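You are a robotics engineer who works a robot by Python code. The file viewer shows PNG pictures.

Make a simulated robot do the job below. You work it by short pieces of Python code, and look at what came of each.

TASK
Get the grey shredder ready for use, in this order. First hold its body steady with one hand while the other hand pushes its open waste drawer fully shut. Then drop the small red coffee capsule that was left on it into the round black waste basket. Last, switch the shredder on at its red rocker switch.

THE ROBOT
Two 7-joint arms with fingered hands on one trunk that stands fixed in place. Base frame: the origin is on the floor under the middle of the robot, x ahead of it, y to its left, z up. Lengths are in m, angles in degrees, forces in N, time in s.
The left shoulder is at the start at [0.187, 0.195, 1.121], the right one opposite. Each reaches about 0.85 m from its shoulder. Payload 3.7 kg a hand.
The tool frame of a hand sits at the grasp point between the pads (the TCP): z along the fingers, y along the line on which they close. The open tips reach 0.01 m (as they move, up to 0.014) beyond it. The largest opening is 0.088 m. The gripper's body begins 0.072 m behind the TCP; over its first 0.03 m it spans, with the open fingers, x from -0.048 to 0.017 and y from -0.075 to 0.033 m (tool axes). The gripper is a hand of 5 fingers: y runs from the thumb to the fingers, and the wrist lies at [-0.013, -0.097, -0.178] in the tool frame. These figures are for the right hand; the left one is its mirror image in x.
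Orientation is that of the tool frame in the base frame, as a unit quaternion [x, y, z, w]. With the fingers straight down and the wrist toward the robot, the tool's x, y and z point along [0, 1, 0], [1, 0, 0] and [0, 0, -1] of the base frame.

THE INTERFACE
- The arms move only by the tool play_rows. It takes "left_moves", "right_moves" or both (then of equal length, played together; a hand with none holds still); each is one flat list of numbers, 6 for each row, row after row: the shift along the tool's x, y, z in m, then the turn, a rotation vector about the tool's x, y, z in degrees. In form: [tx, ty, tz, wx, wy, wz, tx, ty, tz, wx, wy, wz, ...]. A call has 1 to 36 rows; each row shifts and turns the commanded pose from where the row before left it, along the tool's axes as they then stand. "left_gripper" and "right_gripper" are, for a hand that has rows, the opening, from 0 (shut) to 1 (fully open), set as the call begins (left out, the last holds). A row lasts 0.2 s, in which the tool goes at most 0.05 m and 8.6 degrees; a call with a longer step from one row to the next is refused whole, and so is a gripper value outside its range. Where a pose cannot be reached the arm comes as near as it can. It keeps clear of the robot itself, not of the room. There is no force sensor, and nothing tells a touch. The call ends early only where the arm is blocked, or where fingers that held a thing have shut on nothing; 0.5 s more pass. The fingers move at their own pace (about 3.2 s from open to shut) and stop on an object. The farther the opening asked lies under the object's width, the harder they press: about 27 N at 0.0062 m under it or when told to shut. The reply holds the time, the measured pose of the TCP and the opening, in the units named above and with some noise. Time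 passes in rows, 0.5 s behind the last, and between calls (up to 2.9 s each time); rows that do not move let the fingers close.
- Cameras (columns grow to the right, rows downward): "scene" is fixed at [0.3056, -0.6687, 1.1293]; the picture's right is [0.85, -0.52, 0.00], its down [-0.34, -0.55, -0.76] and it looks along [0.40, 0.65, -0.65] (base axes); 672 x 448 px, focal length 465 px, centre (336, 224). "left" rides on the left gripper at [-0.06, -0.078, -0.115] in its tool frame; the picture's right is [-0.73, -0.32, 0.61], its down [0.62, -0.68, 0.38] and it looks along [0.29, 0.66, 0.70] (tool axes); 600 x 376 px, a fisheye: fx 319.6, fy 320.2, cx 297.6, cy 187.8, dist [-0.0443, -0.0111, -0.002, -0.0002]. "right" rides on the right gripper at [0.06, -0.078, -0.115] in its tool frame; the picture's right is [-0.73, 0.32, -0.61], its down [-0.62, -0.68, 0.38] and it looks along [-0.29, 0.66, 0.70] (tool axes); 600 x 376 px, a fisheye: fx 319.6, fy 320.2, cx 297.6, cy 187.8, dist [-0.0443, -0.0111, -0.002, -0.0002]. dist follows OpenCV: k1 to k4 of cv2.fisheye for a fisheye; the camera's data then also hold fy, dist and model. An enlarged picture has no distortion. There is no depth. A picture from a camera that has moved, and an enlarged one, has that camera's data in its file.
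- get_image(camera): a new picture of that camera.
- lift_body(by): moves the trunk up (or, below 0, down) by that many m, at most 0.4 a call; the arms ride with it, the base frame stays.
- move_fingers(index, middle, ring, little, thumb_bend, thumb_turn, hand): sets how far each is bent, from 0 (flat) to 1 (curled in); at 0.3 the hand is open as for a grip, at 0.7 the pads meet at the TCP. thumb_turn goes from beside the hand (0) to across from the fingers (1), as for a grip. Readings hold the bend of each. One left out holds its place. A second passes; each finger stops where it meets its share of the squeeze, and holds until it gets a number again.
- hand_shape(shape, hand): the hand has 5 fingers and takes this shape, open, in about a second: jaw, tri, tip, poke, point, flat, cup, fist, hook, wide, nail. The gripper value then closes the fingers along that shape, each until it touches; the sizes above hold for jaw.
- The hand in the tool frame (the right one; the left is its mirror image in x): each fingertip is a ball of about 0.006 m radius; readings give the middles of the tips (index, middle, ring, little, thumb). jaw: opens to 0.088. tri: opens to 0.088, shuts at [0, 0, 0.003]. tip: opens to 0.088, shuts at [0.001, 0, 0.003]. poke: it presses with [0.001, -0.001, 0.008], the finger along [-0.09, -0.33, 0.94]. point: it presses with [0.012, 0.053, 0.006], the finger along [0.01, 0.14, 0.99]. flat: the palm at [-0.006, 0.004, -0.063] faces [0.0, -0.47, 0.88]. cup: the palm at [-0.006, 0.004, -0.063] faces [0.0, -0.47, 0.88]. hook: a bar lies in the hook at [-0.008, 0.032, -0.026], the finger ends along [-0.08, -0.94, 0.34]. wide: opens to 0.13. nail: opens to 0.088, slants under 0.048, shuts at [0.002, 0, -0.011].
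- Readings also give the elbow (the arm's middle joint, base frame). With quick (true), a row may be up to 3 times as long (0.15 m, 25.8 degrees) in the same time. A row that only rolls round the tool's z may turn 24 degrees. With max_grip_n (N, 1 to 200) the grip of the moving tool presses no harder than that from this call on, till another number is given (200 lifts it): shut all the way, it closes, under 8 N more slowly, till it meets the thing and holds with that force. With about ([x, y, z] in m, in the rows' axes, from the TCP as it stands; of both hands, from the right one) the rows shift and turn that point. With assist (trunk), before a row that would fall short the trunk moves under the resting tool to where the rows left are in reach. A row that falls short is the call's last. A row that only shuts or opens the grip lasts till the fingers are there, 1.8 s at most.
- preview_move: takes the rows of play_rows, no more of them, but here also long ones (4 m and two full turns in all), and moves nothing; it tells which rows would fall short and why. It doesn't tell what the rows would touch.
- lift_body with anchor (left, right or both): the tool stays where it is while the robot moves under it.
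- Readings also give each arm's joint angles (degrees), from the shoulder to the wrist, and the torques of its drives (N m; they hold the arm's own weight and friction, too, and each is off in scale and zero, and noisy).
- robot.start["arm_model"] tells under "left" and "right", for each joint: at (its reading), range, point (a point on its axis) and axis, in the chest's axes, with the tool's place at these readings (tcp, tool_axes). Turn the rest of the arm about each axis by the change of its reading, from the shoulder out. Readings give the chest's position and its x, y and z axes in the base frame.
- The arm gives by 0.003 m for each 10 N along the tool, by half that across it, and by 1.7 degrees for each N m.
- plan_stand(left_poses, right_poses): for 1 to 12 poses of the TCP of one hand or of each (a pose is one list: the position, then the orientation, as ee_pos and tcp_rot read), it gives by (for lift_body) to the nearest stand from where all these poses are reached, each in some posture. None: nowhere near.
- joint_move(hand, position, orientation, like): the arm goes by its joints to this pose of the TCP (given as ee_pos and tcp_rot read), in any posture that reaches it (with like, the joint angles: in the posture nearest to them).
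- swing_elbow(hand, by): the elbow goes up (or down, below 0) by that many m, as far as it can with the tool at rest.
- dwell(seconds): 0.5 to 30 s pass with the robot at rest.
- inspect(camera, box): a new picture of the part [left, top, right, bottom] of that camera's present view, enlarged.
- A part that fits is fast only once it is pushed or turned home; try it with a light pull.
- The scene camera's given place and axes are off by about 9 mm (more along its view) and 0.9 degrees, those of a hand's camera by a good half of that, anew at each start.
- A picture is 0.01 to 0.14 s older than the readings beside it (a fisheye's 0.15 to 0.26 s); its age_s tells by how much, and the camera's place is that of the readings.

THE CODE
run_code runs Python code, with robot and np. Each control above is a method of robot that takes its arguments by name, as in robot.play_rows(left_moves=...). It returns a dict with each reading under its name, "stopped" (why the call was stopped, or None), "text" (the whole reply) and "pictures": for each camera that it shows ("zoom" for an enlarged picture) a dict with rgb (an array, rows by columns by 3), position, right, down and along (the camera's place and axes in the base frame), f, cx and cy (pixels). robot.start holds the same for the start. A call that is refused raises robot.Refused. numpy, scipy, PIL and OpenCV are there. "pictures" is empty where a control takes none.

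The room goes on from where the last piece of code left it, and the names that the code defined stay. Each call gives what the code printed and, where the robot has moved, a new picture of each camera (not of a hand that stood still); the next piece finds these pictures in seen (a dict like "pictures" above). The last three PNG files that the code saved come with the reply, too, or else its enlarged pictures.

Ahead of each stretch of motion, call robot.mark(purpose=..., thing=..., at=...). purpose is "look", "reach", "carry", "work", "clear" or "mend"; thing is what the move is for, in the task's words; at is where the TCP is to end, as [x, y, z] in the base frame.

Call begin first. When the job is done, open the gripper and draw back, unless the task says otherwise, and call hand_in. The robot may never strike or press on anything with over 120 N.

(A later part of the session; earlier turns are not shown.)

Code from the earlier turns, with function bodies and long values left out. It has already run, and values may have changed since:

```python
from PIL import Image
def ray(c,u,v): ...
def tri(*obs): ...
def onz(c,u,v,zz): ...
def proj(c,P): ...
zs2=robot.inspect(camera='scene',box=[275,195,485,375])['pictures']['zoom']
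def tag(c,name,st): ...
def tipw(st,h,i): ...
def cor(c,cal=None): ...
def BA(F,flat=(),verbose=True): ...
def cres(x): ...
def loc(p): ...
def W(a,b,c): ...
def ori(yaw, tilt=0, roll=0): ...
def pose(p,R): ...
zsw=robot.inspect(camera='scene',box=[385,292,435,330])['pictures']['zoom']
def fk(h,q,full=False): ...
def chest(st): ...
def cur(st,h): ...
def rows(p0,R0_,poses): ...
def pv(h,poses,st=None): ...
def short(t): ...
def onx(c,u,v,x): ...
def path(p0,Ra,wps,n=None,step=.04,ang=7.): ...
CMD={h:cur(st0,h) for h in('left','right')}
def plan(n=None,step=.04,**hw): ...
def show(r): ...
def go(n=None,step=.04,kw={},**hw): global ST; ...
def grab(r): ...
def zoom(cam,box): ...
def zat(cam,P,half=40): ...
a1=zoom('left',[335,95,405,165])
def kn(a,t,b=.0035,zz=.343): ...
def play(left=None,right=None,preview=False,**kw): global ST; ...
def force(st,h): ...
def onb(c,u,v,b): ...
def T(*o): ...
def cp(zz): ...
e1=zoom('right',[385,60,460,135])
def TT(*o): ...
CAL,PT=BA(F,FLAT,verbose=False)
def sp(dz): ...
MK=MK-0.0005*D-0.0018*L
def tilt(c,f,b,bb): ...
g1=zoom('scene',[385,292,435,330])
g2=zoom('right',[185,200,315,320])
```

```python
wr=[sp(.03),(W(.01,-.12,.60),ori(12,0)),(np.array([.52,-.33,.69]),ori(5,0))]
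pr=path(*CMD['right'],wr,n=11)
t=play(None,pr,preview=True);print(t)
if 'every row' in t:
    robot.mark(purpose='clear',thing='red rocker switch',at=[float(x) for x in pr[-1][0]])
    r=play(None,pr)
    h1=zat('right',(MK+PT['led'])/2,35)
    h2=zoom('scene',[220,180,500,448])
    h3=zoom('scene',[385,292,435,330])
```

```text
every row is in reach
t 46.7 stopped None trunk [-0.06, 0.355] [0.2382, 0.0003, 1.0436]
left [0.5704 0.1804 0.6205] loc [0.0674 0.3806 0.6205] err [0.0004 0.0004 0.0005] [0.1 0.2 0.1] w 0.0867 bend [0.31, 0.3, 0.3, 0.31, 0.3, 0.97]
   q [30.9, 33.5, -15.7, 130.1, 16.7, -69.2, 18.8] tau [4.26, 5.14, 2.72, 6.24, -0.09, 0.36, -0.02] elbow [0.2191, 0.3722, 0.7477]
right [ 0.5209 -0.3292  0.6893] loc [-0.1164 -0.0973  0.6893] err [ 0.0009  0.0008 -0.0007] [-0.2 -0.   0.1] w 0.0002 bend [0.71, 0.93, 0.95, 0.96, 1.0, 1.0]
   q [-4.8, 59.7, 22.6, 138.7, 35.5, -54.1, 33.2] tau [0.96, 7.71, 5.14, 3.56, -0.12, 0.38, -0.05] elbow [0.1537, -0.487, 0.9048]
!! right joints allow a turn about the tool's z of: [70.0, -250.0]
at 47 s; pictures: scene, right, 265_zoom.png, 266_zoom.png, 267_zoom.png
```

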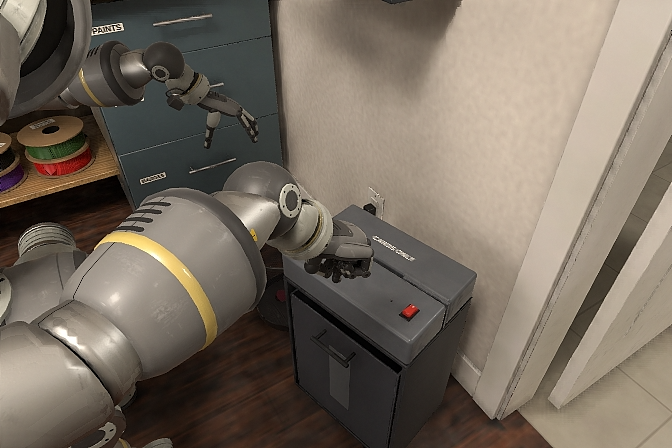

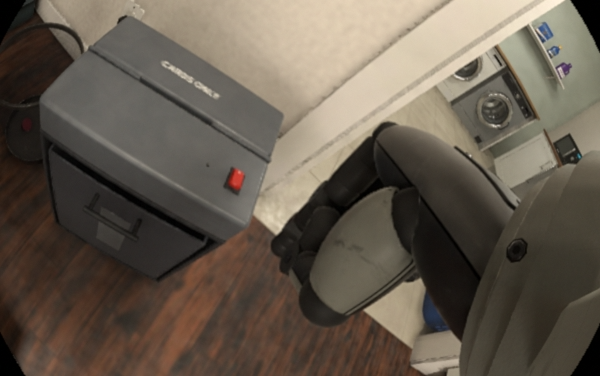

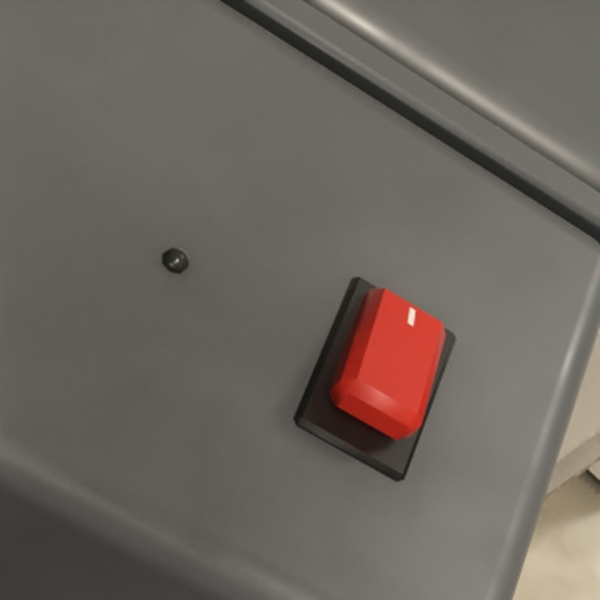

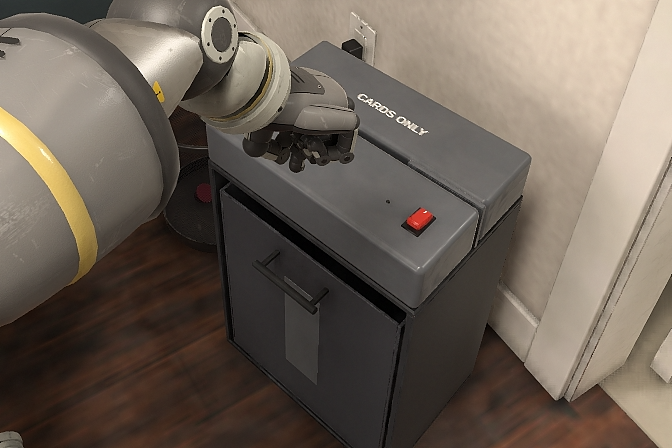

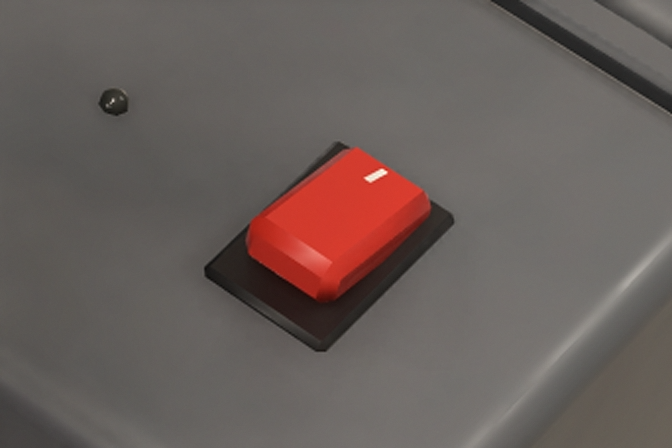

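```python
def bright(c,name,g=.6):
    Image.fromarray((255*(c['rgb']/255.)**g).astype(np.uint8)).save(name)
k1=zoom('scene',[380,355,425,385]);bright(k1,'k1.png')
k2=zoom('right',[190,220,235,265]);bright(k2,'k2.png')
k3=zoom('left',[520,40,590,130]);bright(k3,'k3.png')
print(loc(k3['position']))
```

```text
[-0.0301  0.3694  0.7346]
at 47 s; pictures: k1.png, k2.png, k3.png
```

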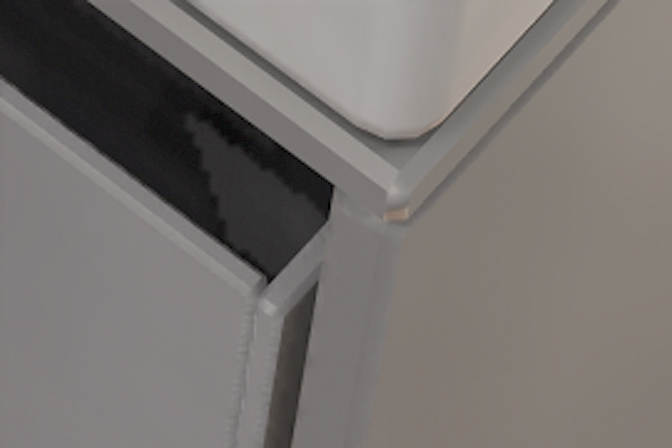

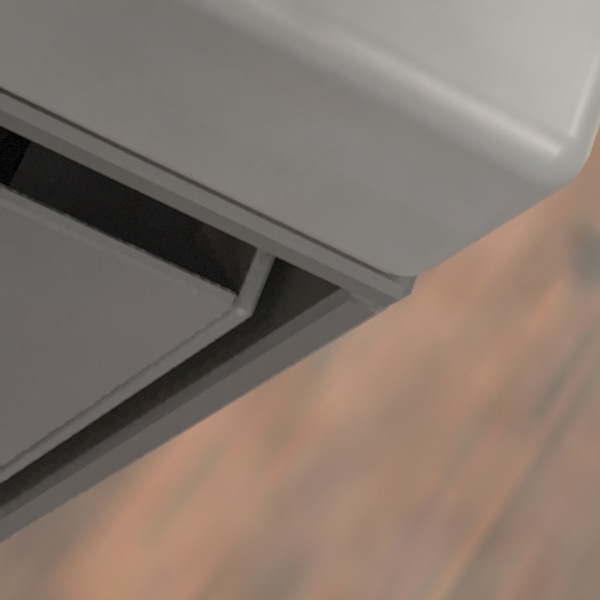

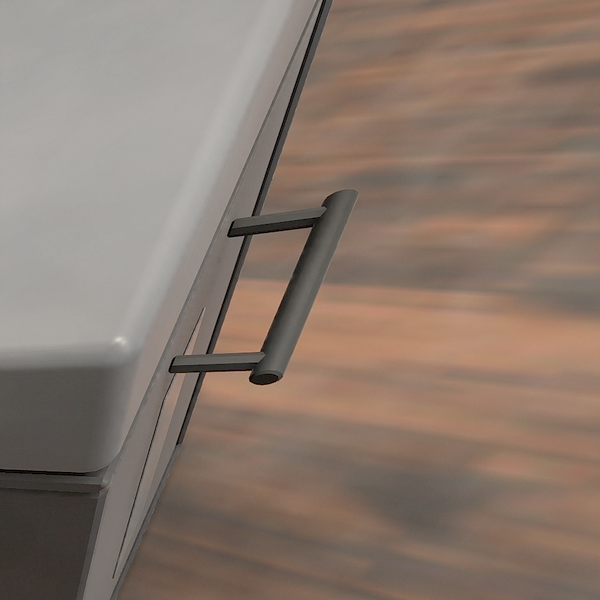

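```python
print('body left edge',onb(k3,107,492,.158),onb(k3,83,595,.158))
print('body right edge',onb(k3,183,441,-.152),onb(k3,259,215,-.152),onb(k3,331,3,-.152))
print('drawer face at posts',onb(k3,171,364,.0433),onb(k3,230,228,-.0362))
print('drawer corner',T((k1,268,306),(k2,243,312)),'top plate corner',T((k1,395,195),(k2,403,291)))
print('body back',onb(zs2,565,255,-.154),onb(zs2,402,428,-.154))
```

```text
body left edge [-0.0045  0.158   0.4056] [-0.0047  0.158   0.3157]
body right edge [-0.0089 -0.152   0.0147] [-0.0081 -0.152   0.2382] [-0.0079 -0.152   0.3584]
drawer face at posts [-0.0035  0.0433  0.3416] [-0.0043 -0.0362  0.342 ]
drawer corner (array([-0.0009, -0.138 ,  0.3731]), array([0.0007, 0.0007])) top plate corner (array([-0.0025, -0.1538,  0.4167]), array([0.0001, 0.0001]))
body back [ 0.2194 -0.154   0.4112] [-0.0035 -0.154   0.4213]
at 47 s; pictures: none, as the robot has not moved
```

```python
robot.mark(purpose='clear',thing='red rocker switch',at=[float(x) for x in CMD['right'][0]])
r=robot.hand_shape(shape='jaw',hand='right');ST=r;show(r)
h3=zoom('scene',[385,292,435,330])
h2=zoom('scene',[360,340,440,420])
h4=zoom('left',[310,170,490,345])
```

```text
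t 47.6 stopped None trunk [-0.06, 0.355] [0.238, 0.0003, 1.0437]
left [0.5703 0.1803 0.6206] loc [0.0673 0.3805 0.6206] err [0.0003 0.0003 0.0006] [0.1 0.2 0.1] w 0.0867 bend [0.31, 0.3, 0.3, 0.31, 0.3, 0.97]
   q [30.9, 33.5, -15.7, 130.1, 16.7, -69.3, 18.8] tau [4.31, 5.06, 2.6, 6.31, -0.08, 0.4, -0.04] elbow [0.2191, 0.3722, 0.7477]
right [ 0.5207 -0.3294  0.689 ] loc [-0.1167 -0.0974  0.689 ] err [ 0.0007  0.0006 -0.001 ] [-0.2 -0.   0.1] w 0.0787 bend [0.33, 0.36, 0.35, 0.43, 0.34, 0.98]
   q [-4.8, 59.8, 22.6, 138.6, 35.5, -54.1, 33.1] tau [1.11, 7.68, 5.33, 4.04, -0.22, 0.44, -0.01] elbow [0.1537, -0.487, 0.9048]
at 48 s; pictures: scene, right, 273_zoom.png, 274_zoom.png, 275_zoom.png
```

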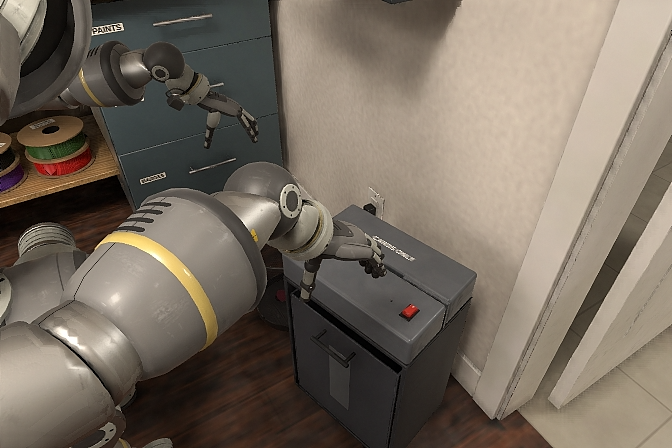

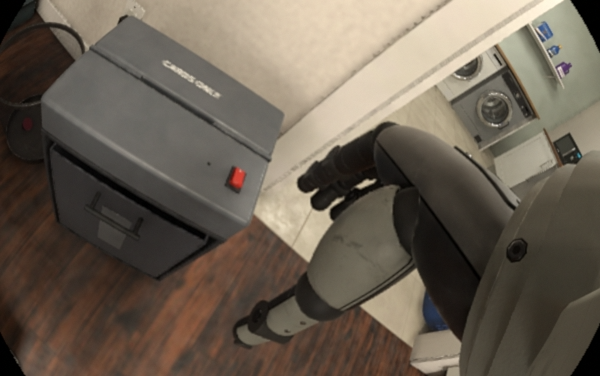

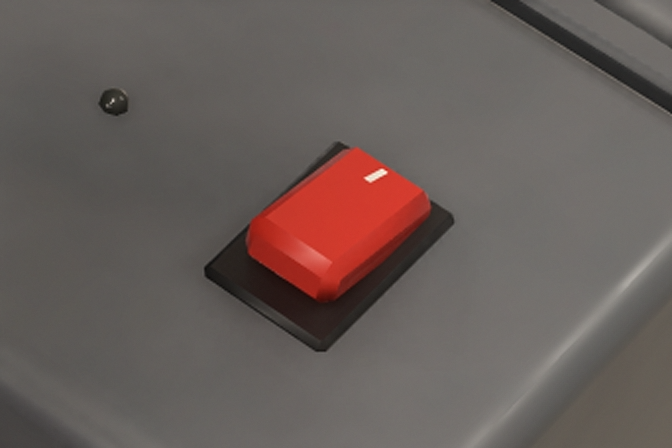

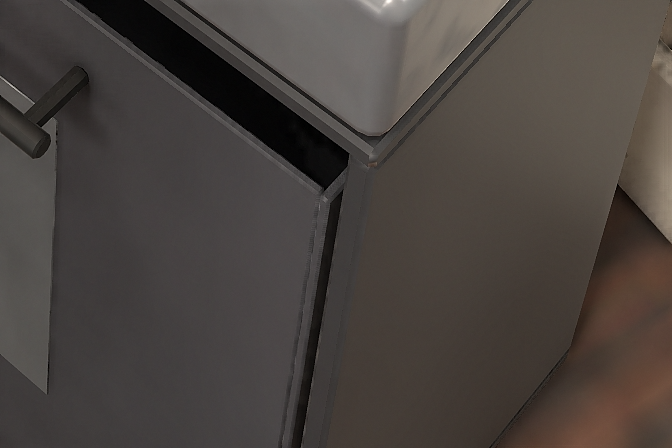

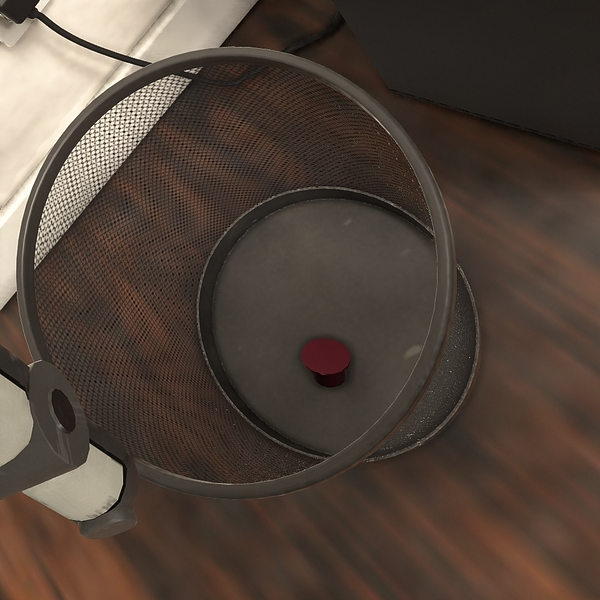

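Request:
hand_in()

```text
Handed in.
```

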